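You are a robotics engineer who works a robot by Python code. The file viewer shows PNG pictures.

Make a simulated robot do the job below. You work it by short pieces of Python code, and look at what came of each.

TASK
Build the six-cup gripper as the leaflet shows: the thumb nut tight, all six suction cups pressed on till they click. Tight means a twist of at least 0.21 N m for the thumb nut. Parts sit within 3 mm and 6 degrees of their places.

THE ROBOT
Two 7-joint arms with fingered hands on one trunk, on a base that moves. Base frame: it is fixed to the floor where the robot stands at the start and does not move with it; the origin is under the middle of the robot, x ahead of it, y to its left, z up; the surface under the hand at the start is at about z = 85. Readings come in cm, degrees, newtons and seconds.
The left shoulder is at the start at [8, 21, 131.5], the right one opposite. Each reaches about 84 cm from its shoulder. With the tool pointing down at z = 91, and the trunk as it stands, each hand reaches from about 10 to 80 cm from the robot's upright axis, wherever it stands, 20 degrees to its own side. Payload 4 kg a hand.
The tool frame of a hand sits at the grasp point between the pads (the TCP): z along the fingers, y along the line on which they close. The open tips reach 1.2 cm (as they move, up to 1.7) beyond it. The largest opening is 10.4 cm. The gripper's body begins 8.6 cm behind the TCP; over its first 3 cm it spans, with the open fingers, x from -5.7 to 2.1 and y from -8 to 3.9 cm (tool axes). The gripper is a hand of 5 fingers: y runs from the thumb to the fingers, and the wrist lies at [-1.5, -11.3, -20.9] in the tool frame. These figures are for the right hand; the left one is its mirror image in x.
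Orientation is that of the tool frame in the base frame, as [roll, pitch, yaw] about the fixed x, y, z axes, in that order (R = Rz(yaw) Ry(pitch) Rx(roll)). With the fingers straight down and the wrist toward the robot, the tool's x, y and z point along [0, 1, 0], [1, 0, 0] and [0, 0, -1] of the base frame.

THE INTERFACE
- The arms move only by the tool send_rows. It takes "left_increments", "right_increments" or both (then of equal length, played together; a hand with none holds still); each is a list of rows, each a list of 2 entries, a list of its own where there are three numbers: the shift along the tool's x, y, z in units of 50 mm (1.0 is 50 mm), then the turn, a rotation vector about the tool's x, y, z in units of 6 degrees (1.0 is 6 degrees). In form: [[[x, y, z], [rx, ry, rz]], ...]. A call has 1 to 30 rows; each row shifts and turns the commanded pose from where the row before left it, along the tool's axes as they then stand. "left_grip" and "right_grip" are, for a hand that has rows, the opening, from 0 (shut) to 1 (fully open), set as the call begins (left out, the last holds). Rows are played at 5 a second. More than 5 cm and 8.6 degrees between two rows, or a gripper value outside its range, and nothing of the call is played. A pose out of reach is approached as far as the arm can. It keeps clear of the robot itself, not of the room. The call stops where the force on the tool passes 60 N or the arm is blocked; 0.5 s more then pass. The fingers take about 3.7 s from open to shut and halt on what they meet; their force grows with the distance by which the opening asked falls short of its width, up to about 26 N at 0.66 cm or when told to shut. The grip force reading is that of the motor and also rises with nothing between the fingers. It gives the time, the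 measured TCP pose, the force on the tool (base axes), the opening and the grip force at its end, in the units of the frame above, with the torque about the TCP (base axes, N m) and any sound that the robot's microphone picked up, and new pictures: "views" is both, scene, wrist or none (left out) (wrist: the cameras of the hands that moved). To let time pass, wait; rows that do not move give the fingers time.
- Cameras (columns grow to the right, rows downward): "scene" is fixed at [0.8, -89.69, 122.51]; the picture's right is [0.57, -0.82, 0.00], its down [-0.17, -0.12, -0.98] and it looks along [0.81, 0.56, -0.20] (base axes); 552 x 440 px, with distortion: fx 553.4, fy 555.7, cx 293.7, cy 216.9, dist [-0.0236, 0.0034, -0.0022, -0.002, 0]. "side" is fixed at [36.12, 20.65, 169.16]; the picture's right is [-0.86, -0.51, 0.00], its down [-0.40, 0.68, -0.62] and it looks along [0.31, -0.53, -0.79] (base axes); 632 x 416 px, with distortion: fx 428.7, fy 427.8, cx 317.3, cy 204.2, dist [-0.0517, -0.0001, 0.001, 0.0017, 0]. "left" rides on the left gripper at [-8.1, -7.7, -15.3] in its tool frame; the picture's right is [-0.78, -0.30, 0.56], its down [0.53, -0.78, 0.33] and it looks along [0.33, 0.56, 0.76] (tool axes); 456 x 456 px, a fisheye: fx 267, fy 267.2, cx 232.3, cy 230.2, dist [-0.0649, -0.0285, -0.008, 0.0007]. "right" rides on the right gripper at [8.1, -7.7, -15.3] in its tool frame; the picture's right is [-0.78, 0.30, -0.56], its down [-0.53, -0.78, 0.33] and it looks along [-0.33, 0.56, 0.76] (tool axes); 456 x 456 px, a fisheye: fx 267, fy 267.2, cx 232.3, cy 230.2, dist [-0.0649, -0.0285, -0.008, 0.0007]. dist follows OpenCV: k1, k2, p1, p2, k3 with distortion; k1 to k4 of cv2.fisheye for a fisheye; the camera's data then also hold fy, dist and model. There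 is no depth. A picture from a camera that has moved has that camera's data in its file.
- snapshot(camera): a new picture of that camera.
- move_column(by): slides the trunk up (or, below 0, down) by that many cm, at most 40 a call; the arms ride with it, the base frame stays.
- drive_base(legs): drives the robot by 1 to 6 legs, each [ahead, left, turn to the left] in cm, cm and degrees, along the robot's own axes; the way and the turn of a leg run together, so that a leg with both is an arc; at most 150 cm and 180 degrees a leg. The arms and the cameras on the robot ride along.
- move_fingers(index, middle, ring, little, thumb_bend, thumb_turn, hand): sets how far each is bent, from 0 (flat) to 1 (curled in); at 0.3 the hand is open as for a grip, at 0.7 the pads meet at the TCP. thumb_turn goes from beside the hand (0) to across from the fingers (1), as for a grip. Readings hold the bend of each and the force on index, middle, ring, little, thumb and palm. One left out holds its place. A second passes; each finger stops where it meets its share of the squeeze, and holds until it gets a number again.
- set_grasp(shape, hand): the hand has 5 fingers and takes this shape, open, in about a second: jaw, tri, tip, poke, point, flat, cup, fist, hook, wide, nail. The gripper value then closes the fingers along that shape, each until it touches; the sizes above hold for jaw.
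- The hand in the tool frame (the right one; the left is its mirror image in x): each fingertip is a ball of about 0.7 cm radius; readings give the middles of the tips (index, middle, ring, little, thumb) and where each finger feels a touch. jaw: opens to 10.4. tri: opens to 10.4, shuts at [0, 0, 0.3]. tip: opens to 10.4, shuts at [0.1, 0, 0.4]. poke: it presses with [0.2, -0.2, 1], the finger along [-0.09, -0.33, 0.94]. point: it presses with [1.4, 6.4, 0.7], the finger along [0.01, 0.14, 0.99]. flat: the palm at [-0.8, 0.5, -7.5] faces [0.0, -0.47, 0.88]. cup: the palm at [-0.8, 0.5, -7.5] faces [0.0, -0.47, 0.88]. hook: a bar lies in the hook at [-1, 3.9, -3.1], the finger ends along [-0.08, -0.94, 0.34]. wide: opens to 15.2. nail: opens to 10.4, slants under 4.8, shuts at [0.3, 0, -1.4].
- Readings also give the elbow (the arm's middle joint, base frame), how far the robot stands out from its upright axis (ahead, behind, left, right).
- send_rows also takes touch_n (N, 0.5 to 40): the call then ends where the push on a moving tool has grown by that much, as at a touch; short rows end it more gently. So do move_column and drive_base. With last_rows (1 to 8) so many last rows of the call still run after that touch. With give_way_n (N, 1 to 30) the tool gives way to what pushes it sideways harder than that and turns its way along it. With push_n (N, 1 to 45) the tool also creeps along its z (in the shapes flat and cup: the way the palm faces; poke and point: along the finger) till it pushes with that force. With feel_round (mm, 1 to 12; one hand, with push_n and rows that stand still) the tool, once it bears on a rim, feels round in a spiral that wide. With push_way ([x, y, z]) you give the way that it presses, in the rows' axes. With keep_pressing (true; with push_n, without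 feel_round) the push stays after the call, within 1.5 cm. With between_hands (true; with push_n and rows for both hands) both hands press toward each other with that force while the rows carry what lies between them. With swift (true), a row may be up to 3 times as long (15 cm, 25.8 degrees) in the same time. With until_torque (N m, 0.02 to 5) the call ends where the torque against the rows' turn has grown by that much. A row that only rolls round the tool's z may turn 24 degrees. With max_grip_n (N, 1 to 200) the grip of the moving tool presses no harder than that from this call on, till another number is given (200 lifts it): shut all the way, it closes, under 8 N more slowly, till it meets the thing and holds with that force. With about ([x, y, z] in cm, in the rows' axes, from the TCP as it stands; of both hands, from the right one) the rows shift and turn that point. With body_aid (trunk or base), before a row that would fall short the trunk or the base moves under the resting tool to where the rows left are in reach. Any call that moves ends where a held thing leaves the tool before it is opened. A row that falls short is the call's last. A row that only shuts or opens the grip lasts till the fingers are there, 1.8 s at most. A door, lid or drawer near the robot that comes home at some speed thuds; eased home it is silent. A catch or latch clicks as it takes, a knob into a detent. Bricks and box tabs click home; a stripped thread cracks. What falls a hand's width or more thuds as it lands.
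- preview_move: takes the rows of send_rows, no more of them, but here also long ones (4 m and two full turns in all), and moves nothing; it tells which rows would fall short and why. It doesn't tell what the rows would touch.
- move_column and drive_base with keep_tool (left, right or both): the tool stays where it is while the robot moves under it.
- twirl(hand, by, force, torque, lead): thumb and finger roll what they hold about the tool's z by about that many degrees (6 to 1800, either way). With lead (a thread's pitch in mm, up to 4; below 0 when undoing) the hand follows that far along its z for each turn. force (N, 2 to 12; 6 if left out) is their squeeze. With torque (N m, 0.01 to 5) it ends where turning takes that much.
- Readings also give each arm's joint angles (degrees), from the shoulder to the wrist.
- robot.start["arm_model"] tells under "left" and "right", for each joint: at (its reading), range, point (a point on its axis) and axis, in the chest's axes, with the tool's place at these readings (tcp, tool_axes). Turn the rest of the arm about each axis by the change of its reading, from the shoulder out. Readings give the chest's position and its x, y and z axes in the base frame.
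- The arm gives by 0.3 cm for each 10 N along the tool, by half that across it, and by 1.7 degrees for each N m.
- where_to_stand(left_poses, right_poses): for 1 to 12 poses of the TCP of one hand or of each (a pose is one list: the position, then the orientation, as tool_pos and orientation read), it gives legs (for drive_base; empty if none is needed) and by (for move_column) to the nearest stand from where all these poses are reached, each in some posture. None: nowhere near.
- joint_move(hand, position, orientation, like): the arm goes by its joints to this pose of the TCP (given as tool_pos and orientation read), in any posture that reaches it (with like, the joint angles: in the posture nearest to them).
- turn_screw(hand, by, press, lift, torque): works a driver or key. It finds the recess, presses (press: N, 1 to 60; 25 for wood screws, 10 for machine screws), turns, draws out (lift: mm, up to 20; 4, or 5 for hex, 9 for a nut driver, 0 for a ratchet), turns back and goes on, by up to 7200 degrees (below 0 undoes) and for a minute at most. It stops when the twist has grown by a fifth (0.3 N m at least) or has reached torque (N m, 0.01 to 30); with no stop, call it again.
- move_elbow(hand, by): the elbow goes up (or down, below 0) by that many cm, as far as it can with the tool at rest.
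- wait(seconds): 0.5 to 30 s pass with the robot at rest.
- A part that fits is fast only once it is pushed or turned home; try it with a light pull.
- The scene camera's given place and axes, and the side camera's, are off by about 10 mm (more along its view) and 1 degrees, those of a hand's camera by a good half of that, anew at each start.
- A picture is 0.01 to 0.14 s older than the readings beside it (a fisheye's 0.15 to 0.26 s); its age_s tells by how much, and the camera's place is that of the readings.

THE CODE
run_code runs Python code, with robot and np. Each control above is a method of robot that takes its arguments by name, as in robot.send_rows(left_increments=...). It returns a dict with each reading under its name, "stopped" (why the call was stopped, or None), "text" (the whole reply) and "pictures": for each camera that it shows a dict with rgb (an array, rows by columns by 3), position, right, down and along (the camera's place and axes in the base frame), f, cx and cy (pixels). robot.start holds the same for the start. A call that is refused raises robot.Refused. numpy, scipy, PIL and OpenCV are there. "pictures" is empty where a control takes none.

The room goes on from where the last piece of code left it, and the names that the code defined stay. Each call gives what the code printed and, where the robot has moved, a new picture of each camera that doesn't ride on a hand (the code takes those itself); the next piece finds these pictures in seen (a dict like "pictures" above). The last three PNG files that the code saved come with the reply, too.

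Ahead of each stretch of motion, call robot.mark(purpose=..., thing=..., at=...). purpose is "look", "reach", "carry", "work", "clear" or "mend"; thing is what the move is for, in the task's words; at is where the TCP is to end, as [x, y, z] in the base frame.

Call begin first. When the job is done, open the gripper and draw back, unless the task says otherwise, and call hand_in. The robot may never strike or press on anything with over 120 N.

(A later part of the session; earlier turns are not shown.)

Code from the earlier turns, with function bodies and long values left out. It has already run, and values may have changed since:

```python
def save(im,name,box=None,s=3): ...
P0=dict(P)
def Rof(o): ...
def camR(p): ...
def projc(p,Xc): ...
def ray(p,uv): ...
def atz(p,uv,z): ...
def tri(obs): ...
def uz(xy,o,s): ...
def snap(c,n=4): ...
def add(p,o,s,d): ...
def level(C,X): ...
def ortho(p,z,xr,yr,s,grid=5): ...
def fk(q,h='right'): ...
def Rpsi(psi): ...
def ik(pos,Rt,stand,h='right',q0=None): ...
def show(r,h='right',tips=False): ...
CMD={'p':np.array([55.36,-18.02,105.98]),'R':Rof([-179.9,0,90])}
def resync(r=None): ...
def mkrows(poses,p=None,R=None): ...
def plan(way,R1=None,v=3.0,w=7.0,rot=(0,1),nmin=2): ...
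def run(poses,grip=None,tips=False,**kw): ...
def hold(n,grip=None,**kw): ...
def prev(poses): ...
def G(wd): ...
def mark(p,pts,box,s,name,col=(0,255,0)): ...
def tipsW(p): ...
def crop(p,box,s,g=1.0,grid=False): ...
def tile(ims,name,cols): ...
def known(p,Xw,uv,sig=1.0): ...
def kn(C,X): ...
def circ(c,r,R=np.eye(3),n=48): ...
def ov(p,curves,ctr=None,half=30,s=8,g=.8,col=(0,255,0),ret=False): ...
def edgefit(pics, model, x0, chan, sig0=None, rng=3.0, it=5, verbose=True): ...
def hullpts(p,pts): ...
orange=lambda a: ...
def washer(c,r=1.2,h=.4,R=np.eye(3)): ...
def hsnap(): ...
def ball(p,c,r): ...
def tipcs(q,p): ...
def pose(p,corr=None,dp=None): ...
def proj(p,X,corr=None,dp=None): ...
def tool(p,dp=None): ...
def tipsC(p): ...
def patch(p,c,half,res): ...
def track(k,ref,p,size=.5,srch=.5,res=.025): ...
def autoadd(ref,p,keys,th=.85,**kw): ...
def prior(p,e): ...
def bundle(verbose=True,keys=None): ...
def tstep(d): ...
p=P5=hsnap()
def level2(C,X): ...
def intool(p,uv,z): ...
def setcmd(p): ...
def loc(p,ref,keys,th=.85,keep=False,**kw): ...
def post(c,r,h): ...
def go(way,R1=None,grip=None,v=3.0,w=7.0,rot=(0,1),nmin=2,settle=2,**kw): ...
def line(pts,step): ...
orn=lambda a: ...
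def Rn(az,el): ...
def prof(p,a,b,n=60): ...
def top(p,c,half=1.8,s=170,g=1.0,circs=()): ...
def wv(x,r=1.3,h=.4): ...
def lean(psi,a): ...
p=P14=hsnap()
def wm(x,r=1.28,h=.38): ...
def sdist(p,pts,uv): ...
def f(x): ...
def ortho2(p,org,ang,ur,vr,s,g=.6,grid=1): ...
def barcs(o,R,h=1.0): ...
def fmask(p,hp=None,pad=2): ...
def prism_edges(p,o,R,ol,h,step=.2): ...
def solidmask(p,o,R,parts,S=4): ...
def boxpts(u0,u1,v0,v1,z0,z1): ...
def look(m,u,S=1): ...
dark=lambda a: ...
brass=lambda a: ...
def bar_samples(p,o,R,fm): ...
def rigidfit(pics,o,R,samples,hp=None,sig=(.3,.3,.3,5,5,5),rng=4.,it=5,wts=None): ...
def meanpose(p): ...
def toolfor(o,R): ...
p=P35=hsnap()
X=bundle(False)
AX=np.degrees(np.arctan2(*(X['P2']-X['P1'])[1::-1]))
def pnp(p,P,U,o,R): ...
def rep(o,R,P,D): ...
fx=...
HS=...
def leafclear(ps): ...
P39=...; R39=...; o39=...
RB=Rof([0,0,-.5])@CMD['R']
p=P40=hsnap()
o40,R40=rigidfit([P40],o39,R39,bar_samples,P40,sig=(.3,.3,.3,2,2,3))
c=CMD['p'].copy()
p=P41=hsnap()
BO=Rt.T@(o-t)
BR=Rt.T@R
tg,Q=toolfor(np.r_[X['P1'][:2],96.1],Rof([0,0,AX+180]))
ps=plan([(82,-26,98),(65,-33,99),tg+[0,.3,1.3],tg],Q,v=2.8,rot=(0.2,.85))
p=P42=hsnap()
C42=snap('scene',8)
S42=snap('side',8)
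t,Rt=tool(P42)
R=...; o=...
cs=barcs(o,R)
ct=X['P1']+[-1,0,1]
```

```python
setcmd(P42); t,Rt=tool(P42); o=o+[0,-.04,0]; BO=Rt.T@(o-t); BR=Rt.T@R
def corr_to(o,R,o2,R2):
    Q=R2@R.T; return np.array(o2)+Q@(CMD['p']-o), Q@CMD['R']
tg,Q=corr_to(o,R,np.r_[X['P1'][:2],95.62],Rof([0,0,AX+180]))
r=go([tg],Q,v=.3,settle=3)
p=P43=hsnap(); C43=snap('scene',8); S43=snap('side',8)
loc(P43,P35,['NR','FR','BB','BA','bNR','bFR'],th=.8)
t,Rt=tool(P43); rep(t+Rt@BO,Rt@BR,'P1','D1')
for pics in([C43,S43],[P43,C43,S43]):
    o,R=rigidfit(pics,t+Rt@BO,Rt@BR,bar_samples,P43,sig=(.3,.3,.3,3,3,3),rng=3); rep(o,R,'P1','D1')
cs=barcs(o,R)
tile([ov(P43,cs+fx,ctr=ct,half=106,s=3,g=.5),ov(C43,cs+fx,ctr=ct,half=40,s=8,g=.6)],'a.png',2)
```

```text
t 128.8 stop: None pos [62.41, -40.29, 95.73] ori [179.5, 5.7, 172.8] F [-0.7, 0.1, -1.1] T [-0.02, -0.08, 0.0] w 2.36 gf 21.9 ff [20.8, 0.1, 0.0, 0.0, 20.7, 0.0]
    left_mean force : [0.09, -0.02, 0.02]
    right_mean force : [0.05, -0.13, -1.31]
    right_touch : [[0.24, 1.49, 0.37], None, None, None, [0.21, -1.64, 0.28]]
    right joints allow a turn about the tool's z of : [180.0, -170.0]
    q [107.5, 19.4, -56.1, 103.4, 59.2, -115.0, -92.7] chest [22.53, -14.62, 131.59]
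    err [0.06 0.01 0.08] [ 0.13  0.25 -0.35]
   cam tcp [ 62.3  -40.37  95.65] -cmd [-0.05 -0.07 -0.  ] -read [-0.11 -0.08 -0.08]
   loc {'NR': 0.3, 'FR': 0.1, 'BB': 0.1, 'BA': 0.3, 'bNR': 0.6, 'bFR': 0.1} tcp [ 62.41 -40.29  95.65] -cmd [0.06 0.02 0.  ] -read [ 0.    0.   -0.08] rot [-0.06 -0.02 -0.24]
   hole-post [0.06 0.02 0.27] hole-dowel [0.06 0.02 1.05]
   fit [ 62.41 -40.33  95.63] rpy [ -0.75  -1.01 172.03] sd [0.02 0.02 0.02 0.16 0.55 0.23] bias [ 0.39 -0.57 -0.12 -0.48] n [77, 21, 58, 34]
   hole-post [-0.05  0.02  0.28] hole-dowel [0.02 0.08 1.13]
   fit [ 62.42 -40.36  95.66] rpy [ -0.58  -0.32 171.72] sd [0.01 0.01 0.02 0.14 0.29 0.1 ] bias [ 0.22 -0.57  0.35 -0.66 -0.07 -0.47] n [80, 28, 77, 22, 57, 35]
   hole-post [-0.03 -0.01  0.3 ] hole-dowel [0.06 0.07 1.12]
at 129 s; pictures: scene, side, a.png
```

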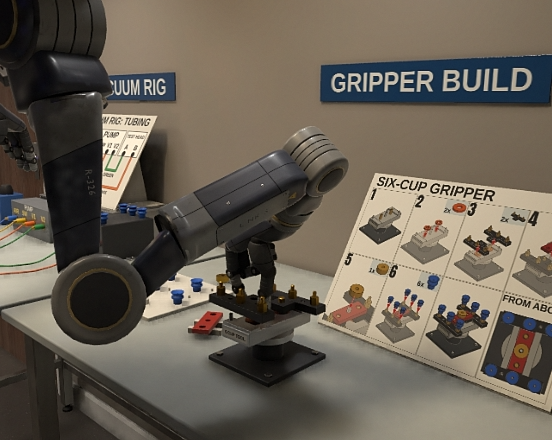

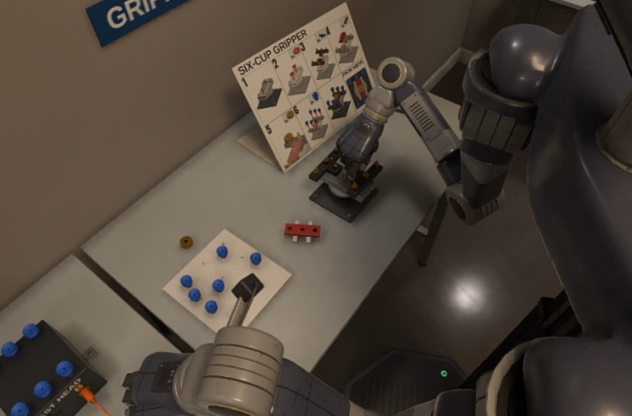

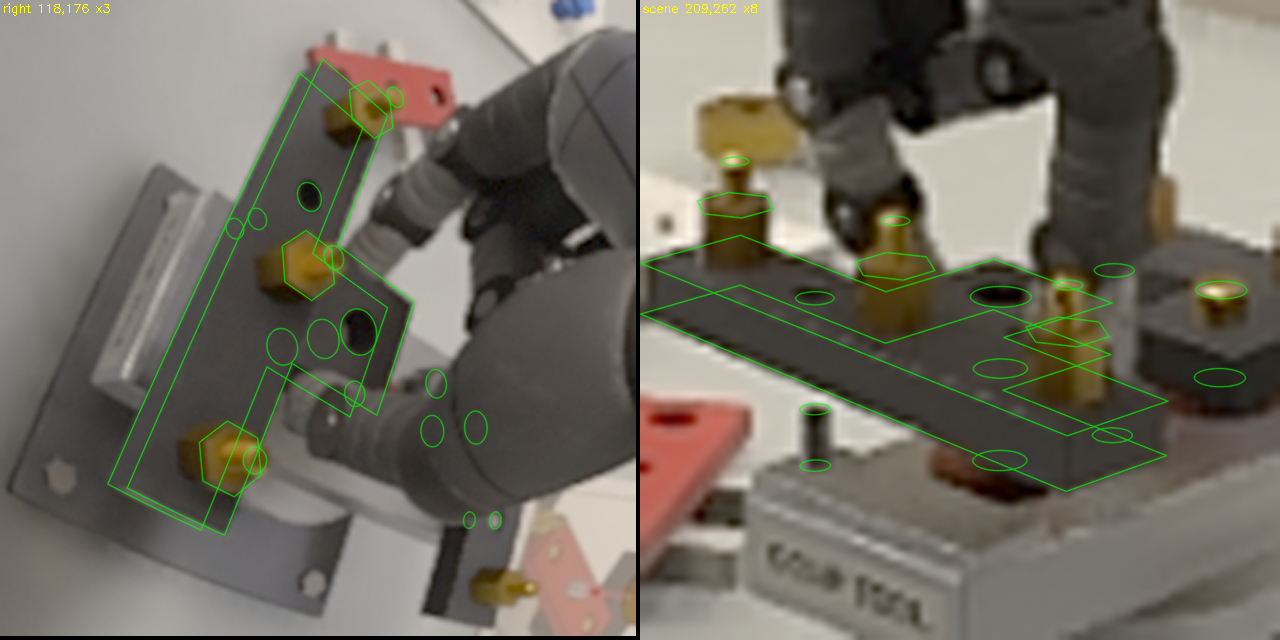

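```python
setcmd(P43); t,Rt=tool(P43); BO=Rt.T@(o-t); BR=Rt.T@R
c,Q=corr_to(o,R,o+[.02,0,0],Rof([0,0,1.2])@R)
ps=[(c-[0,0,.12*i],Q) for i in range(1,21)]; prev(ps)
r=run(ps,touch_n=3,tips=True)
p=P44=hsnap(); C44=snap('scene',8); S44=snap('side',8)
loc(P44,P35,['NR','FR','BB','BA','bNR','bFR'],th=.8)
t,Rt=tool(P44); rep(t+Rt@BO,Rt@BR,'P1','D1')
for pics in([C44,S44],[P44,C44,S44]):
    o,R=rigidfit(pics,t+Rt@BO,Rt@BR,bar_samples,P44,sig=(.3,.3,.3,5,5,3),rng=4); rep(o,R,'P1','D1')
cs=barcs(o,R); ct=X['P1']+[-1,0,0]
tile([ov(P44,cs+fx,ctr=ct,half=106,s=3,g=.5),ov(C44,cs+fx,ctr=ct,half=40,s=8,g=.6),ov(P44,[],ctr=ct,half=106,s=3,g=.5),ov(C44,[],ctr=ct,half=40,s=8,g=.6)],'a.png',2)
```

```text
every row is in reach
right fingertips at the last pose, as now bent (base frame): [[62.3, -38.3, 92.9], [62.6, -40.5, 99.3], [64.0, -40.8, 100.1], [65.2, -41.0, 100.6], [61.8, -42.3, 93.0]]
t 133.1 stop: stopped in row 19 (right hand): the force on the tool changed by as much as was asked; the commanded pose now lies on the row's line, as far along as the tool got pos [62.28, -40.3, 93.83] ori [179.8, 5.9, 174.2] F [-0.1, -0.7, -0.2] T [-0.04, -0.07, -0.05] w 2.39 gf 22.0 ff [21.7, 0.0, 0.1, 0.0, 21.6, 0.0]
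[[0.15, 1.94, 0.41], [-0.93, -0.12, -5.83], [-2.43, -0.39, -6.61], [-3.74, -0.53, -7.04], [0.22, -2.01, 0.31]] [0.6, 1.0, 1.0, 1.0, 0.6, 1.0]
    right_touch : [[0.15, 1.64, 0.43], None, None, None, [0.12, -1.58, 0.34]]
    right joints allow a turn about the tool's z of : [190.0, -180.0]
    stopped in row 19 (right hand) : the force on the tool changed by as much as was asked; the commanded pose now lies on the row's line, as far along as the tool got
    q [106.2, 16.3, -54.1, 101.0, 54.6, -114.8, -98.4] chest [22.53, -14.61, 131.58]
    err [-0.15 -0.01  0.58] [-0.19  0.08 -0.18]
   cam tcp [ 62.25 -40.12  93.63] -cmd [-0.03  0.18 -0.2 ] -read [-0.03  0.18 -0.2 ]
   loc {'NR': 0.5, 'FR': 0.2, 'BB': 0.1, 'BA': 0.4, 'bNR': 0.4, 'bFR': 0.3} tcp [ 62.35 -40.24  93.65] -cmd [ 0.07  0.06 -0.18] -read [ 0.07  0.06 -0.18] rot [-0.01  0.02 -0.16]
   hole-post [-0.09  0.03 -1.7 ] hole-dowel [-0.06  0.05 -0.91]
   fit [ 62.39 -40.36  93.64] rpy [  0.2   -0.02 174.  ] sd [0.02 0.03 0.03 0.15 0.66 0.24] bias [ 0.39 -0.39 -0.12 -0.55] n [90, 21, 59, 42]
   hole-post [-0.06 -0.02 -1.72] hole-dowel [-0.07 -0.04 -0.95]
   fit [ 62.44 -40.23  93.66] rpy [  0.19   1.12 174.16] sd [0.01 0.01 0.02 0.13 0.32 0.11] bias [ 0.04 -0.35  0.33 -0.35  0.05 -0.45] n [86, 29, 93, 19, 58, 37]
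   hole-post [ 0.02  0.1  -1.69] hole-dowel [-0.    0.07 -0.98]
at 133 s; pictures: scene, side, a.png
```

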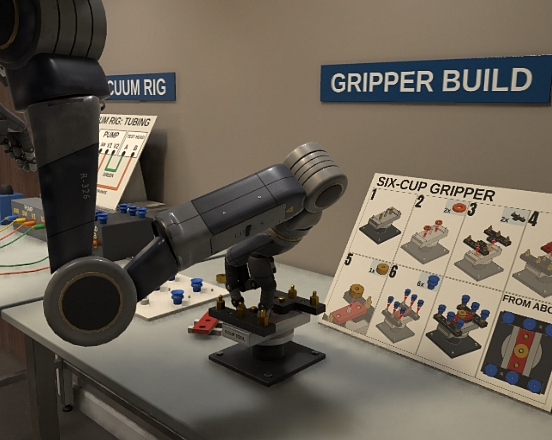

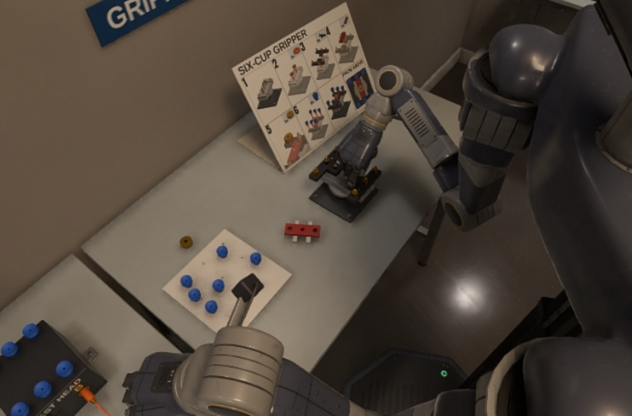

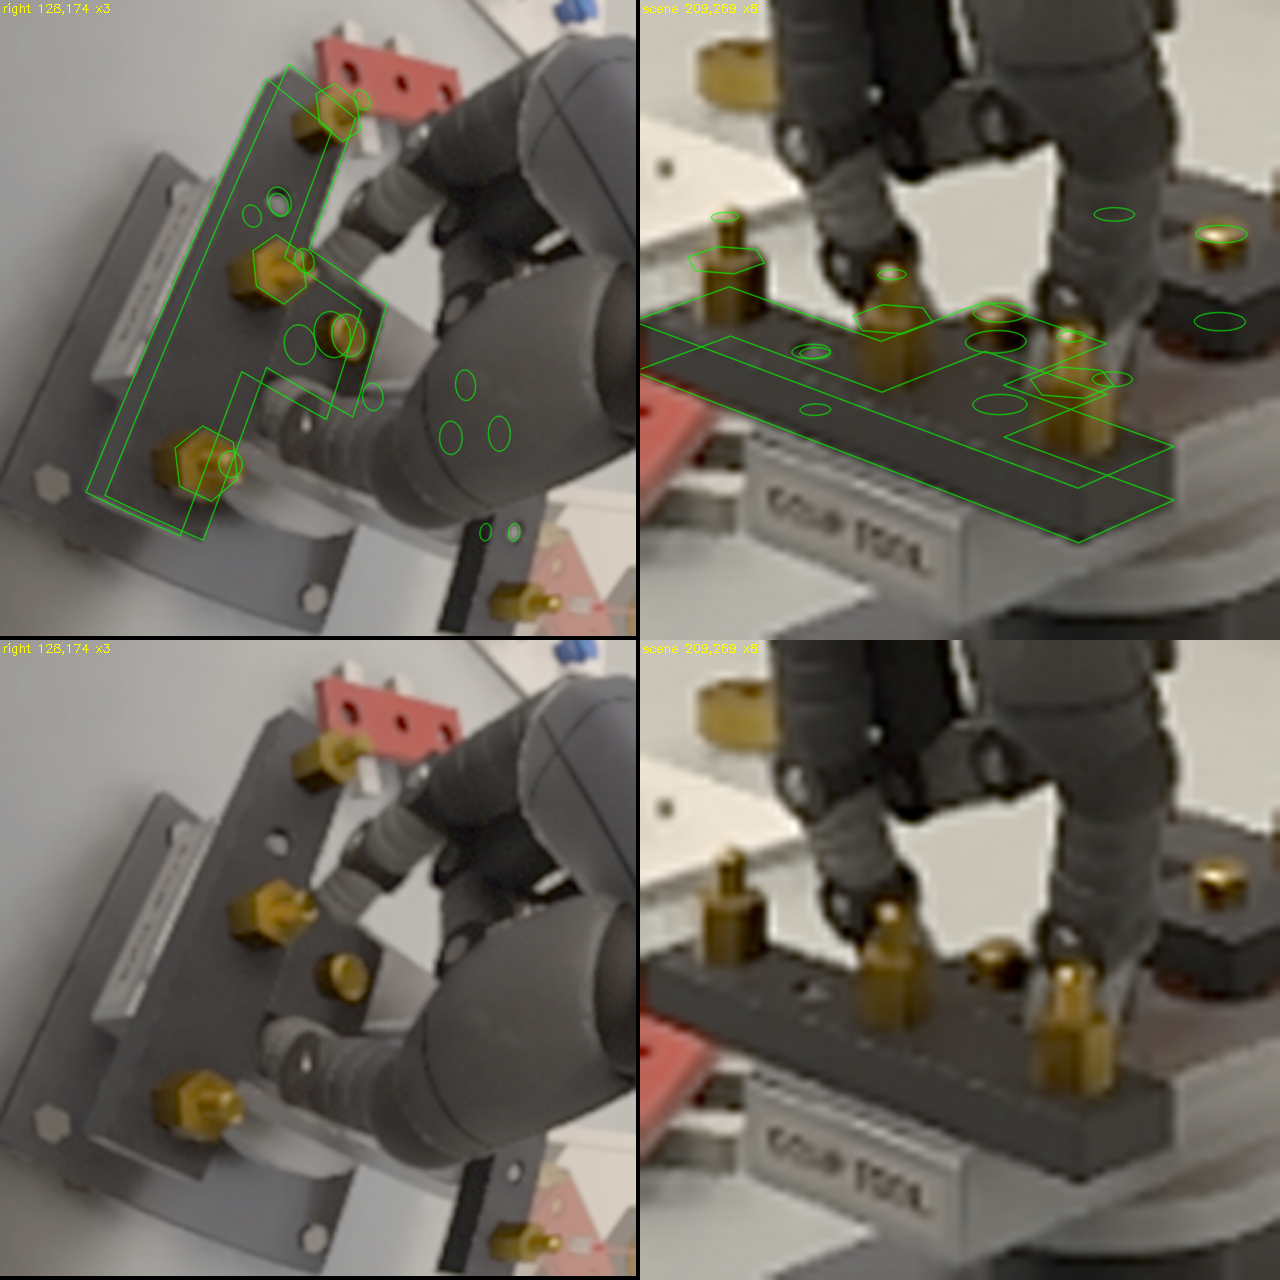

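```python
setcmd(P44)
robot.mark(purpose='clear',thing='second cup bar',at=[62.4,-40.2,97])
r=hold(2,grip=G(4.2))
p=P45=hsnap(); C45=snap('scene',8); S45=snap('side',8)
loc(P45,P35,['NR','FR','BB','BA','bNR','bFR'],th=.8)
oB2,RB2=rigidfit([C45,S45],np.r_[X['P1'][:2],93.55],Rof([0,0,AX+180]),bar_samples,P45,sig=(.3,.3,.3,5,5,3),rng=3); rep(oB2,RB2,'P1','D1')
pa=np.degrees(np.arctan2(*(X['h1']-X['h3'])[1::-1])); print(pa,X['h2'])
tile([ortho2(q,X['h2'],pa-90,(-2.6,2.6),(-5.5,5.5),80,g=.8) for q in (P5,P35,P14)],'a.png',1)
```

```text
t 134.8 stop: None pos [62.24, -40.29, 93.78] ori [179.8, 5.8, 174.1] F [-0.2, 0.5, 0.3] T [0.03, 0.03, 0.01] w 4.16 gf 0.1 ff [0.0, 0.1, 0.0, 0.0, 0.0, 0.1]
    left_mean force : [0.1, 0.0, 0.13]
    right_mean force : [-0.16, 0.08, -0.13]
    right joints allow a turn about the tool's z of : [190.0, -180.0]
    q [106.3, 16.2, -54.1, 101.0, 54.5, -114.8, -98.5] chest [22.52, -14.61, 131.58]
    err [-0.11 -0.05  0.13] [ 0.01  0.1  -0.1 ]
   cam tcp [ 62.22 -40.14  93.56] -cmd [-0.13  0.1  -0.08] -read [-0.02  0.15 -0.22]
   loc {'NR': 0.4, 'FR': 0.1, 'BB': 0.3, 'BA': 0.2, 'bNR': 0.2, 'bFR': 0.4} tcp [ 62.34 -40.26  93.55] -cmd [-0.01 -0.02 -0.1 ] -read [ 0.1   0.03 -0.23] rot [-0.    0.04 -0.15]
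   fit [ 62.45 -40.31  93.62] rpy [  0.41   0.41 172.2 ] sd [0.02 0.03 0.02 0.16 0.49 0.21] bias [ 0.38 -0.64 -0.01 -0.35] n [87, 21, 62, 35]
   hole-post [ 0.01  0.02 -1.73] hole-dowel [ 0.07  0.07 -0.99]
25.9764264808109 [ 68.3  -25.29  86.82]
at 135 s; pictures: scene, side, a.png
```

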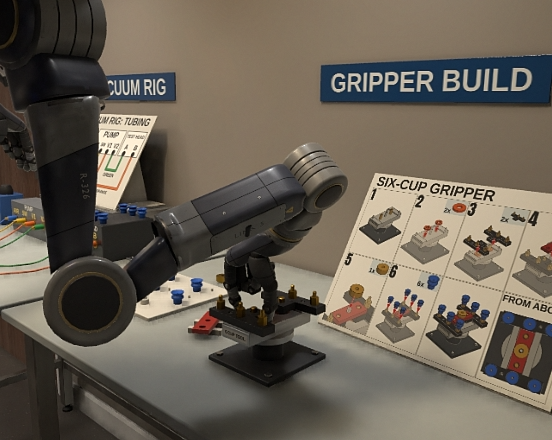

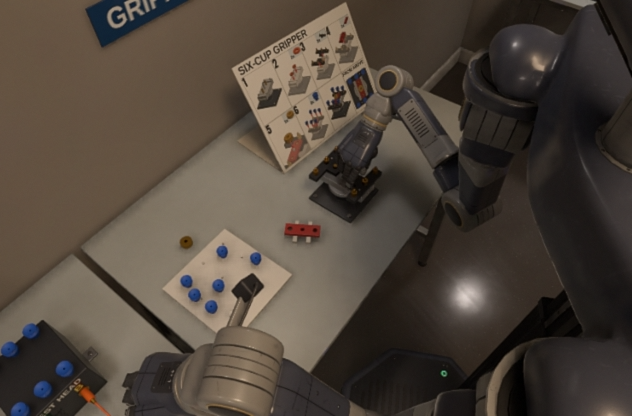

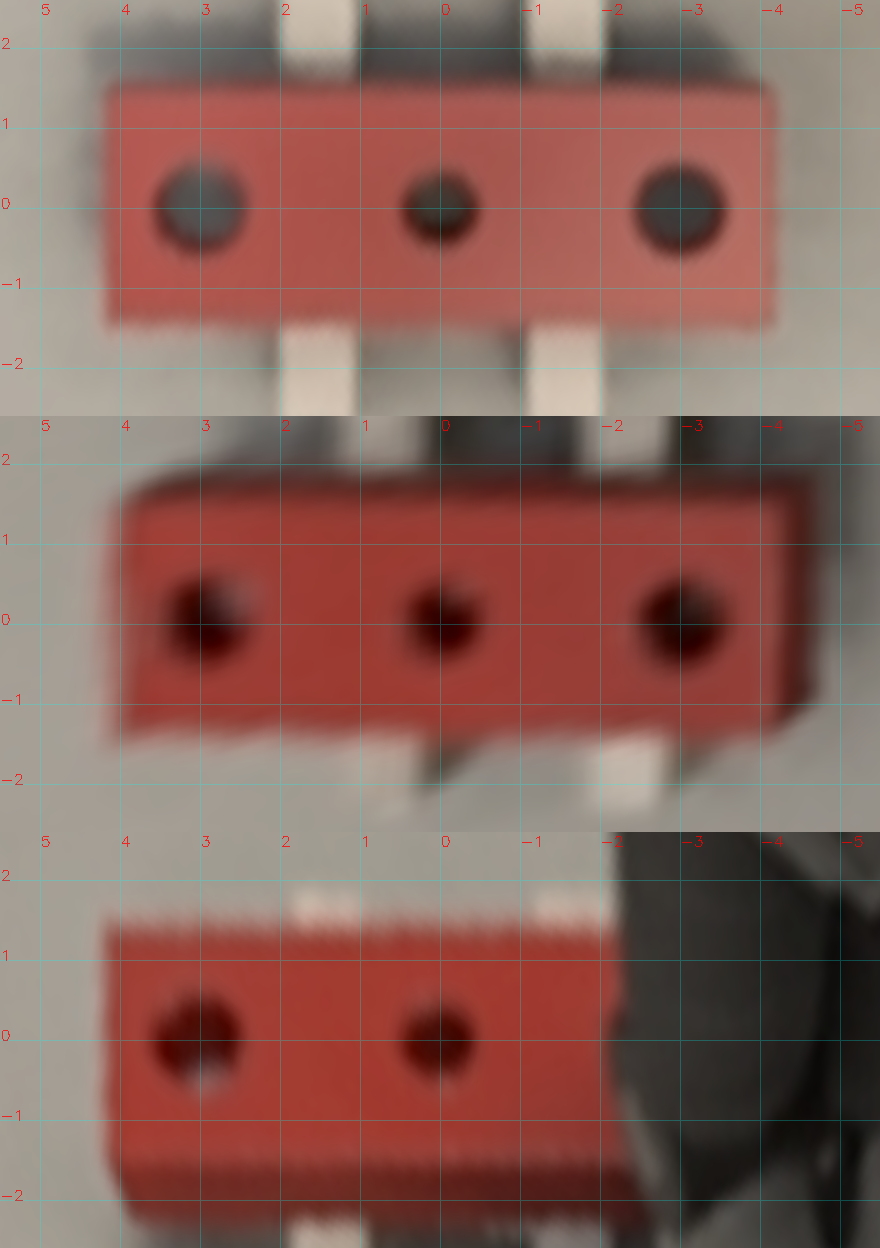

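```python
POL=np.array([(-4.2,1.5),(-4.2,-1.5),(4.2,-1.5),(4.2,1.5)]); PH=.8
red=lambda a:300*(a[...,0]-a[...,1])/(a.sum(-1)+40)
def plate_samples(p,o,R,fm):
    P,D,N=prism_edges(p,o,R,POL,PH); W=lambda q:proj(p,o+q@R.T)
    u=W(P); d=W(P+D*.01)-u; nr=np.c_[d[:,1],-d[:,0]]; nr/=np.linalg.norm(nr,axis=1)[:,None]; nr*=np.sign(((W(P+N*.01)-u)*nr).sum(1))[:,None]
    ok=~look(fm,u); return [(P[ok],nr[ok],red,1.0)]
def platecs(o,R):
    T=lambda a:np.array(o)+np.array(a,float)@R.T; ol=np.vstack([POL,POL[:1]])
    cs=[T(np.c_[ol,np.full(5,z)]) for z in(0,-PH)]; cs=[np.vstack([np.linspace(c[i],c[i+1],8) for i in range(4)]) for c in cs]
    return cs+[circ(T([u,0,0]),r,R) for u,r in((-3,.6),(0,.5),(3,.6))]
oP,RP=X['h2'].copy(),Rof([0,0,pa])
rigidfit([P5,P14,P35,P0['scene'],P0['side']],oP,RP,plate_samples,None,sig=(.3,.3,.3,.1,.1,2))
setcmd(P45)
RG=lean(pa+90,10); gP=oP+[0,0,-.42]-RG@[.05,-.03,.36]
robot.mark(purpose='reach',thing='red clamp plate',at=gP.round(1).tolist())
c=CMD['p'].copy()
ps=plan([c+[.3,.1,3.8],(65.5,-31.5,97.2),gP+[0,-.4,5],gP+[0,0,2.0]],RG,v=2.2,rot=(.35,.9)); print(len(ps)); prev(ps+[(gP,RG)])
print(np.array([q for q,_ in ps]))
```

```text
fit [ 68.31 -25.28  86.8 ] rpy [ 0.03  0.05 25.67] sd [0.01 0.01 0.01 0.1  0.08 0.11] bias [-0.14 -0.85 -1.08 -0.53 -0.43] n [106, 75, 102, 98, 106]
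20
every row is in reach
right fingertips at the last pose, as now bent (base frame): [[67.1, -22.6, 86.6], [68.4, -25.5, 91.9], [69.9, -25.2, 92.9], [70.8, -24.9, 93.8], [69.6, -27.8, 86.7]]
[[ 62.35 -40.26  94.06]
 [ 62.37 -40.26  94.95]
 [ 62.44 -40.24  96.08]
 [ 62.55 -40.2   97.09]
 [ 62.7  -40.1   97.35]
 [ 62.99 -39.41  97.34]
 [ 63.43 -38.03  97.33]
 [ 64.   -36.14  97.3 ]
 [ 64.63 -34.05  97.27]
 [ 65.25 -32.15  97.22]
 [ 65.85 -30.7   97.06]
 [ 66.55 -29.26  96.35]
 [ 67.24 -27.92  95.27]
 [ 67.81 -26.83  94.03]
 [ 68.16 -26.06  92.81]
 [ 68.27 -25.66  91.74]
 [ 68.27 -25.45  90.77]
 [ 68.27 -25.33  89.87]
 [ 68.27 -25.27  89.18]
 [ 68.27 -25.26  88.76]]
at 135 s; pictures: scene, side
```

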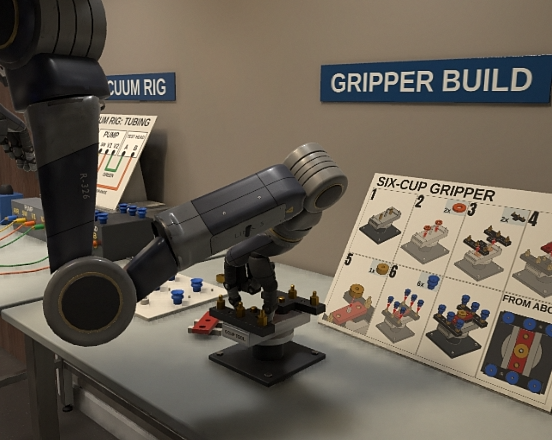

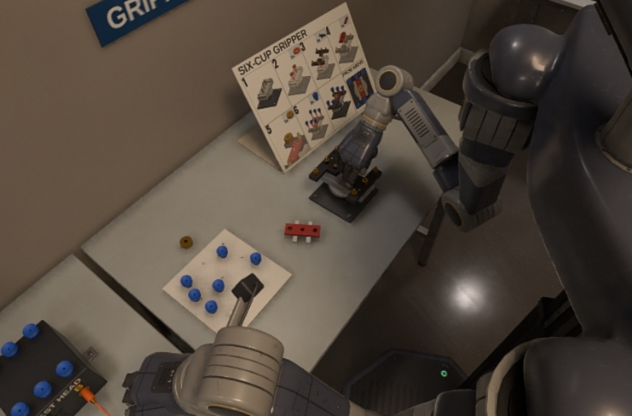

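```python
RF=Rof([0,0,AX]); NIP={n:np.r_[X['S'][:2],95.75]+RF@[u,v,0] for n,(u,v) in dict(FL=(5.6,4.5),FM=(5.6,0),FR=(5.6,-4.5),NL=(-5.6,4.5),NM=(-5.6,0),NR=(-5.6,-4.5)).items()}
def fixclear(ps,h=0,rad=.75,hs=None):
    pts=np.array([v+[0,0,z] for v in NIP.values() for z in np.arange(-2,h+.1,.5)]+[X['S']])
    return np.round([min(np.linalg.norm(pts-(q+Q@np.array(c)),axis=1).min()-r-rad for c,r in (hs or HS)) for q,Q in ps],1)
print(fixclear(ps+[(gP,RG)]))
r=run(ps+[ps[-1]]*2,tips=True)
p=P46=hsnap(); C46=snap('scene',8); S46=snap('side',8)
loc(P46,P35,['h2','h3','BB','BA'],th=.8)
o46,R46=rigidfit([P46],oP,RP,plate_samples,P46,sig=(.3,.3,.05,.2,.2,2))
print('tips in plate frame',[R46.T@(v-o46) for v in tipsC(P46).values()])
tile([ov(P46,platecs(o46,R46),half=80,s=4,g=.6),crop(P46,(0,0,456,456),1.4,.7)],'a.png',2)
```

```text
[0.4 1.  1.4 1.6 1.8 1.8 1.2 1.1 2.4 3.5 4.5 4.8 5.  4.7 4.8 4.9 5.1 5.2 4.6 4.2 2.2]
t 139.4 stop: None pos [68.31, -25.25, 88.86] ori [179.7, 10.1, -154.4] F [-0.5, 0.4, 0.2] T [-0.03, 0.02, 0.02] w 4.16 gf 0.0 ff [0.1, 0.0, 0.0, 0.1, 0.0, 0.0]
[[-0.04, 2.73, 0.39], [-0.83, -0.24, -4.85], [-2.48, -0.71, -5.63], [-3.62, -0.94, -6.24], [0.01, -2.94, 0.33]] [0.53, 0.93, 0.95, 0.96, 0.54, 1.0]
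    left_mean force : [-0.09, -0.01, -0.26]
    right_mean force : [-0.2, -0.25, -0.18]
    right joints allow a turn about the tool's z of : [150.0, -170.0]
    q [77.2, 26.3, -67.6, 87.0, 63.0, -96.3, -103.2] chest [22.56, -14.58, 131.54]
    err [0.04 0.01 0.1 ] [ 0.31  0.04 -0.32]
   cam tcp [ 68.34 -25.32  88.79] -cmd [ 0.07 -0.06  0.03] -read [ 0.03 -0.07 -0.07]
   loc {'h2': 0.6, 'h3': 0.3, 'BB': 0.2, 'BA': 0.7} tcp [ 68.33 -25.23  88.84] -cmd [0.05 0.03 0.08] -read [ 0.02  0.02 -0.02] rot [ 0.03 -0.03 -0.24]
   fit [ 68.31 -25.32  86.73] rpy [-0.02  0.22 25.36] sd [0.02 0.03 0.05 0.2  0.18 0.18] bias [-1.01] n [66]
tips in plate frame [array([0.15, 2.8 , 1.74]), array([ 0.11, -2.87,  1.76])]
at 139 s; pictures: scene, side, a.png
```

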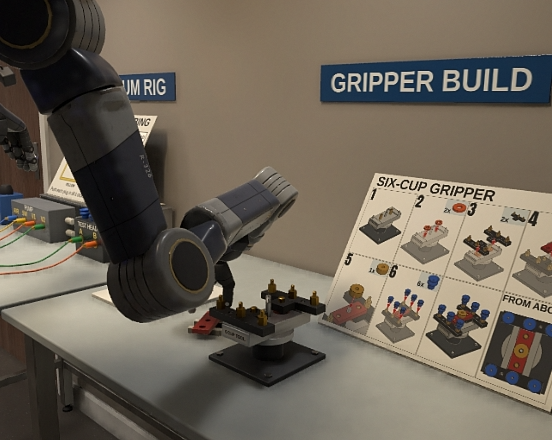

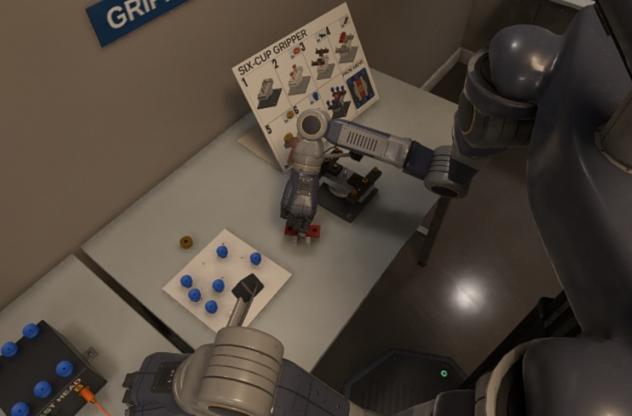

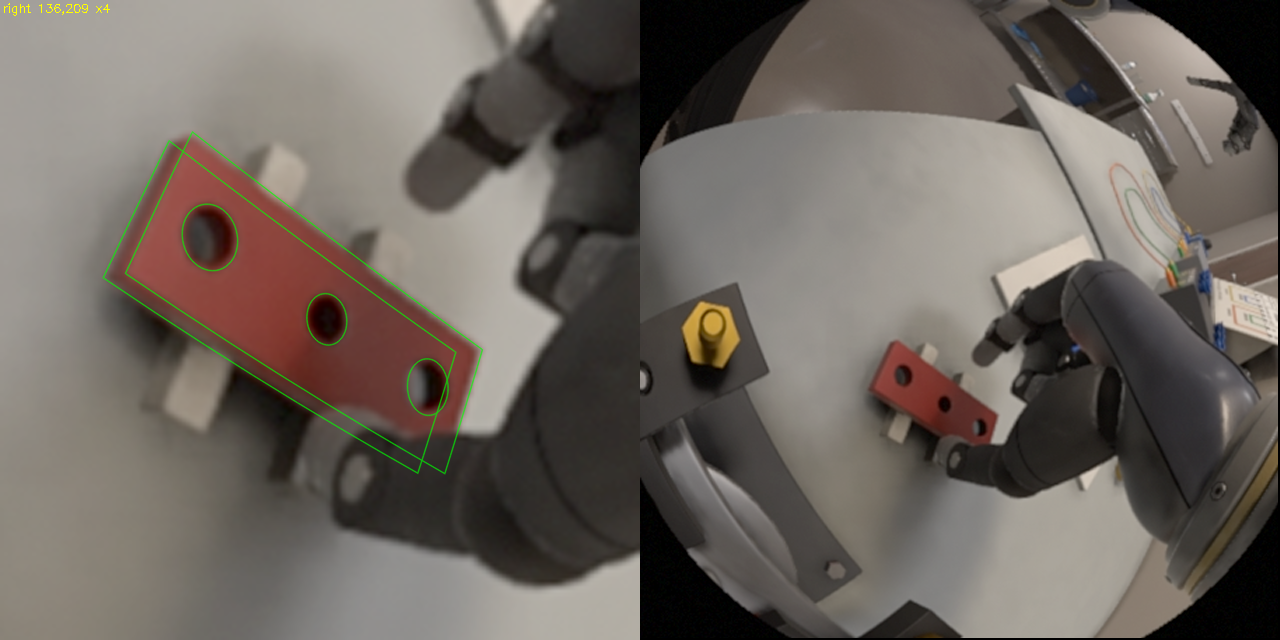

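```python
setcmd(P46)
c=CMD['p']+R46@[-.15,0,0]
r=run([(c-[0,0,d],CMD['R']) for d in(.45,.95,1.45,1.85,2.1)],touch_n=3)
if not r['stopped']:
    r=hold(5,grip=0,max_grip_n=16,tips=True)
p=P47=hsnap(); C47=snap('scene',8); meanpose(p)
o47,R47=rigidfit([P47],o46,R46,plate_samples,P47,sig=(.3,.3,.1,2,2,3))
print('tips in plate frame',[R47.T@(v-o47) for v in tipsC(P47).values()])
t,Rt=tool(P47); BO=Rt.T@(o47-t); BR=Rt.T@R47; print(BO)
tile([ov(P47,platecs(o47,R47),half=80,s=4,g=.6),ov(C47,[],ctr=o47,half=32,s=10,g=.6)],'a.png',2)
```

```text
t 140.8 stop: None pos [68.21, -25.28, 86.8] ori [179.7, 10.1, -154.4] F [0.6, 0.4, 0.4] T [-0.01, 0.01, 0.02] w 4.16 gf 0.1 ff [0.1, 0.1, 0.0, 0.0, 0.0, 0.0]
    right joints allow a turn about the tool's z of : [140.0, -170.0]
    q [77.8, 24.7, -68.3, 84.2, 61.4, -94.3, -106.3] chest [22.55, -14.58, 131.54]
    err [0.02 0.02 0.06] [ 0.31  0.04 -0.32]
t 143.1 stop: None pos [68.18, -25.27, 86.82] ori [179.7, 10.1, -154.4] F [0.3, -0.5, 1.0] T [0.0, -0.03, -0.01] w 2.38 gf 15.6 ff [15.0, 0.0, 0.0, 0.1, 15.0, 0.0]
[[-0.02, 1.75, 0.45], [-0.88, -0.29, -5.86], [-2.48, -0.62, -6.53], [-3.7, -0.51, -7.04], [0.03, -2.1, 0.26]] [0.61, 1.0, 1.0, 1.0, 0.6, 1.0]
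    left_mean force : [0.15, 0.06, -0.04]
    right_mean force : [0.09, -0.17, 0.13]
    right_touch : [[0.02, 1.41, 0.47], None, None, None, [0.03, -1.58, 0.26]]
    right joints allow a turn about the tool's z of : [140.0, -170.0]
    q [77.9, 24.7, -68.4, 84.3, 61.4, -94.3, -106.2] chest [22.56, -14.58, 131.54]
    err [-0.01  0.03  0.08] [ 0.31  0.04 -0.32]
   cam tcp [ 68.21 -25.34  86.75] -cmd [ 0.02 -0.04  0.01] -read [ 0.03 -0.07 -0.07]
   fit [ 68.45 -25.35  86.74] rpy [ 0.33  0.67 26.17] sd [0.04 0.06 0.09 1.06 1.49 0.76] bias [0.01] n [51]
tips in plate frame [array([-0.07,  1.9 , -0.46]), array([-0.18, -1.95, -0.28])]
[-0.19 -0.15  0.01]
at 143 s; pictures: scene, side, a.png
```

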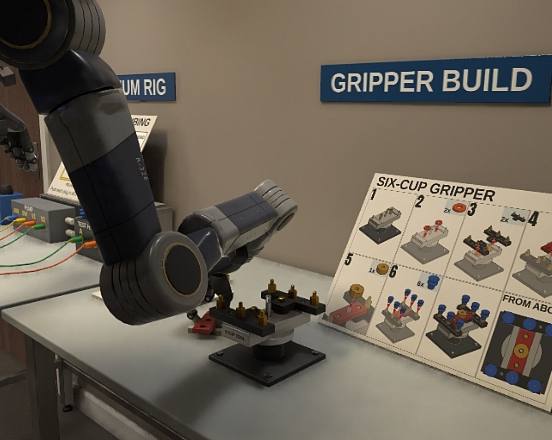

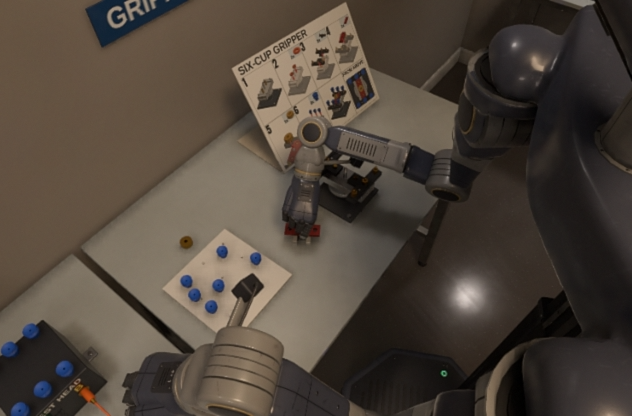

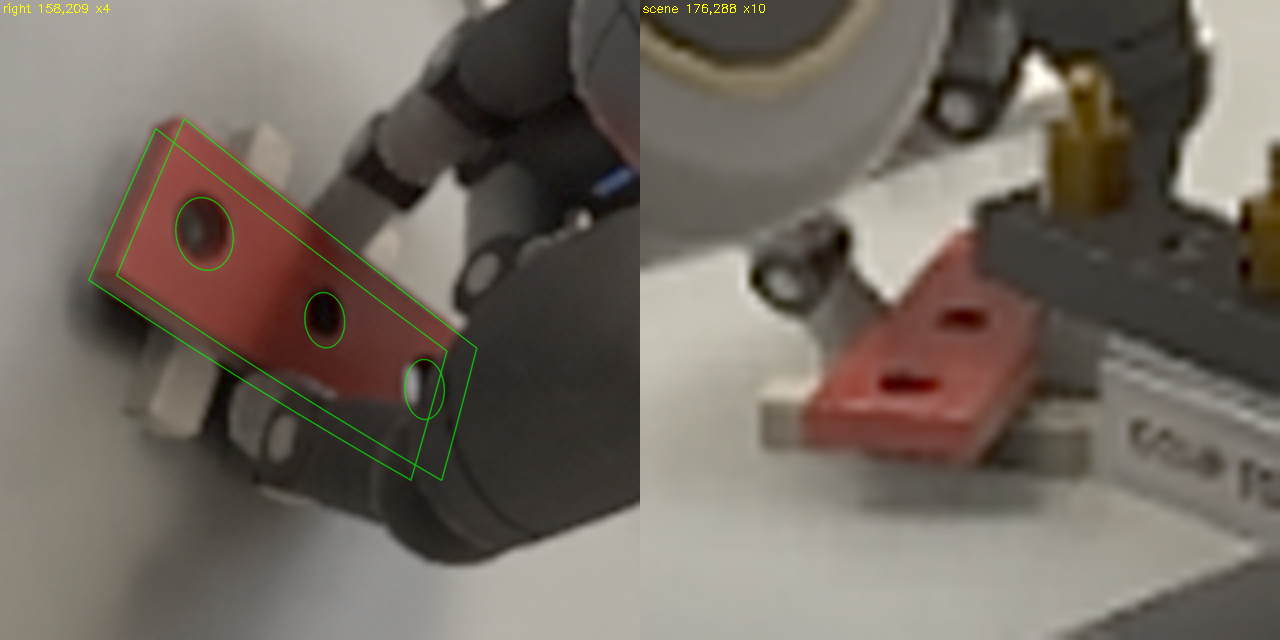

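```python
BO=np.array([-.08,-.09,0.0]); BR=tool(P47)[1].T@Rof([0,0,25.8])
tg,Q=toolfor(np.r_[X['S'][:2],96.85],RF)
robot.mark(purpose='carry',thing='red clamp plate',at=[65.4,-40.6,94.4])
c=CMD['p'].copy()
ps=plan([c+[0,0,3],(67.2,-29,96.5),(65.8,-37,98.8),tg+[0,.2,1.0],tg],Q,v=2.4,rot=(0.2,.8)); print(len(ps)); prev(ps+[(tg-[0,0,2.6],Q)])
r=run(ps+[ps[-1]]*3,tips=True)
p=P48=hsnap(); C48=snap('scene',8); S48=snap('side',8)
loc(P48,P35,['P1','NR','FR','BB','BA','BC','bNR','bFR'],th=.8)
def rep3(o,R): print('   offs',[(o+R@[u,0,-PH]-X[k]) for u,k in((-3,'P1'),(0,'S'),(3,'P2'))])
t,Rt=tool(P48); rep3(t+Rt@BO,Rt@BR)
for pics in([P48],[C48,S48],[P48,C48,S48]):
    o,R=rigidfit(pics,t+Rt@BO,Rt@BR,plate_samples,P48,sig=(.3,.3,.3,3,3,3),rng=4); rep3(o,R)
cs=platecs(o,R); ct=X['S']; fx=post(X['P2']-[0,0,.05],.5,.75)+post(X['P1']-[0,0,.05],.5,.75)+post(X['S'],.38,3.3)
tile([ov(P48,cs+fx,ctr=ct,half=80,s=4,g=.5),ov(C48,cs+fx,ctr=ct,half=40,s=8,g=.6),ov(S48,cs+fx,ctr=ct,half=32,s=10,g=.6),crop(P48,(0,0,456,456),1.4,.7)],'a.png',2)
```

```text
15
every row is in reach
right fingertips at the last pose, as now bent (base frame): [[65.5, -38.8, 94.0], [65.1, -40.9, 100.3], [66.5, -41.4, 101.2], [67.6, -41.4, 101.9], [65.1, -42.6, 94.0]]
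t 146.8 stop: None pos [65.15, -40.64, 97.06] ori [179.4, 10.2, 173.6] F [0.1, 0.4, -0.6] T [0.01, -0.01, -0.01] w 2.32 gf 15.3 ff [15.1, 0.1, 0.1, 0.0, 15.1, 0.0]
[[0.14, 1.86, 0.4], [-0.96, -0.21, -5.94], [-2.45, -0.36, -6.57], [-3.7, -0.51, -7.04], [-0.12, -2.1, 0.33]] [0.61, 1.0, 1.0, 1.0, 0.62, 1.0]
    left_mean force : [0.09, -0.24, 0.01]
    right_mean force : [-0.06, -0.19, -0.58]
    right_touch : [[0.08, 1.36, 0.39], None, None, None, [-0.08, -1.58, 0.32]]
    right joints allow a turn about the tool's z of : [170.0, -160.0]
    q [102.8, 23.7, -54.3, 101.7, 62.9, -110.4, -92.3] chest [22.53, -14.62, 131.61]
    err [-0.22 -0.07  0.22] [ 0.25 -0.17 -0.02]
   cam tcp [ 65.28 -40.59  96.93] -cmd [-0.09 -0.02  0.09] -read [ 0.13  0.05 -0.13]
   loc {'NR': 0.2, 'FR': 0.2, 'BB': 0.3, 'BA': 0.2, 'bFR': 0.2} tcp [ 65.44 -40.64  97.  ] -cmd [ 0.07 -0.07  0.17] -read [ 0.29 -0.   -0.06] rot [-0.02 -0.04 -0.11]
   offs [array([ 0.08, -0.08,  1.86]), array([ 0.07, -0.07,  0.81]), array([ 0.05, -0.06,  1.86])]
   fit [ 65.93 -40.28  96.46] rpy [-4.   -6.25 -5.22] sd [0.11 0.08 0.18 1.9  1.02 0.78] bias [-0.76] n [53]
   offs [array([0.6 , 0.26, 0.98]), array([0.58, 0.32, 0.25]), array([0.54, 0.38, 1.63])]
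   fit [ 65.76 -40.49  97.02] rpy [-0.22  0.51 -2.49] sd [0.04 0.02 0.01 0.79 0.32 0.5 ] bias [-0.55  0.26] n [52, 39]
   offs [array([ 0.3 , -0.03,  1.89]), array([0.31, 0.17, 0.81]), array([0.31, 0.37, 1.83])]
   fit [ 65.49 -40.77  97.17] rpy [-0.49 -0.5  -4.78] sd [0.02 0.02 0.02 0.7  0.34 0.44] bias [ 0.03 -0.62 -0.5 ] n [36, 52, 36]
   offs [array([ 0.06, -0.19,  1.99]), array([ 0.06, -0.11,  0.96]), array([ 0.05, -0.03,  2.04])]
at 147 s; pictures: scene, side, a.png
```

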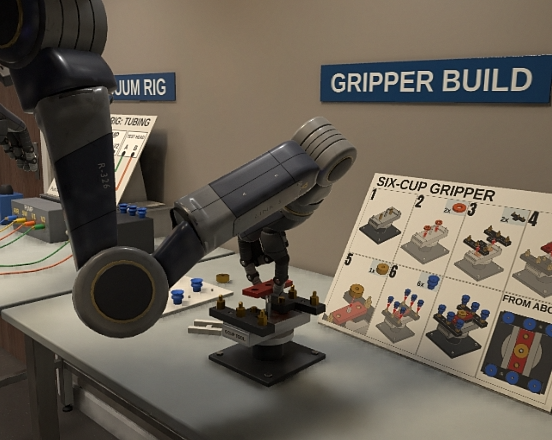

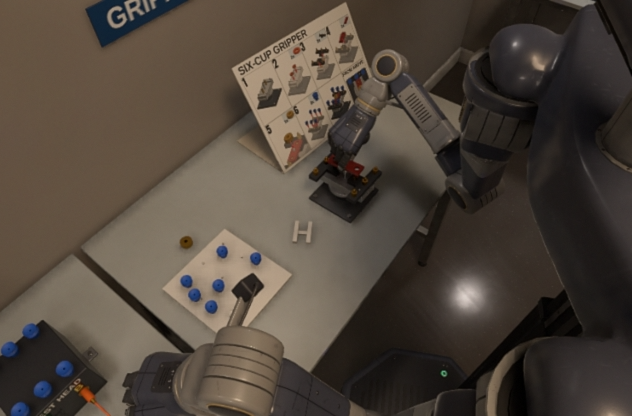

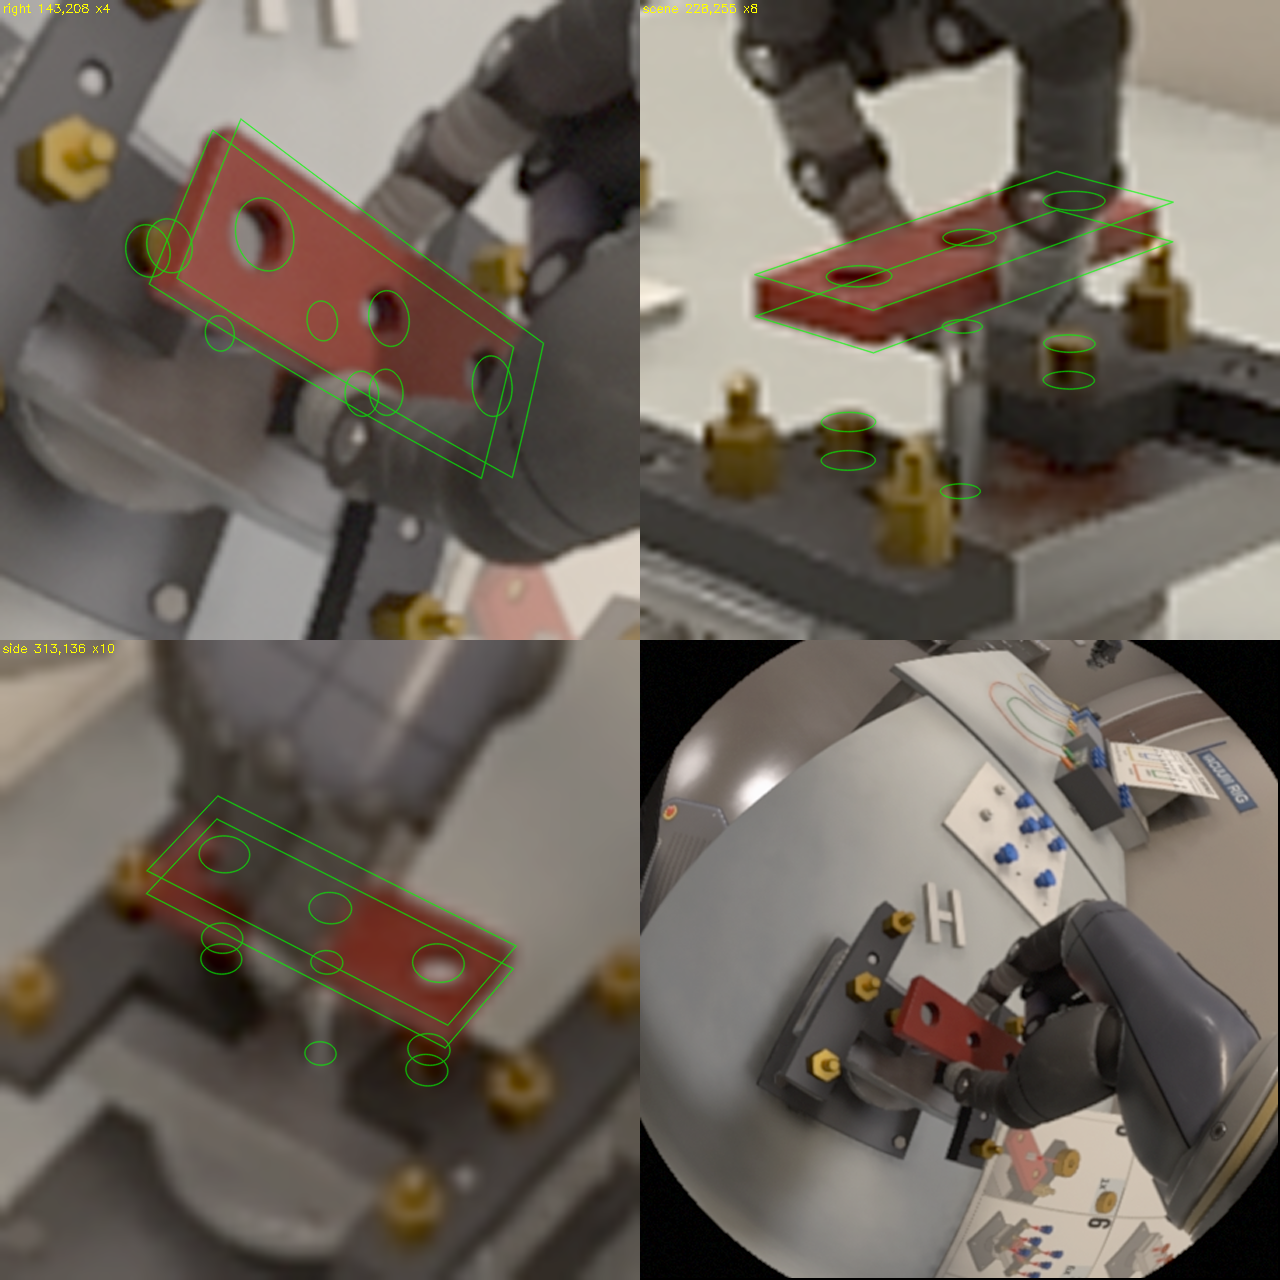

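```python
tile([crop(P48,(140,215,290,350),8,.6)],'a.png',1); tile([crop(C48,(236,268,300,318),18,.6)],'b.png',1); tile([crop(S48,(320,148,372,188),20,.6)],'c.png',1)
```

```text
at 147 s; pictures: a.png, b.png, c.png
```

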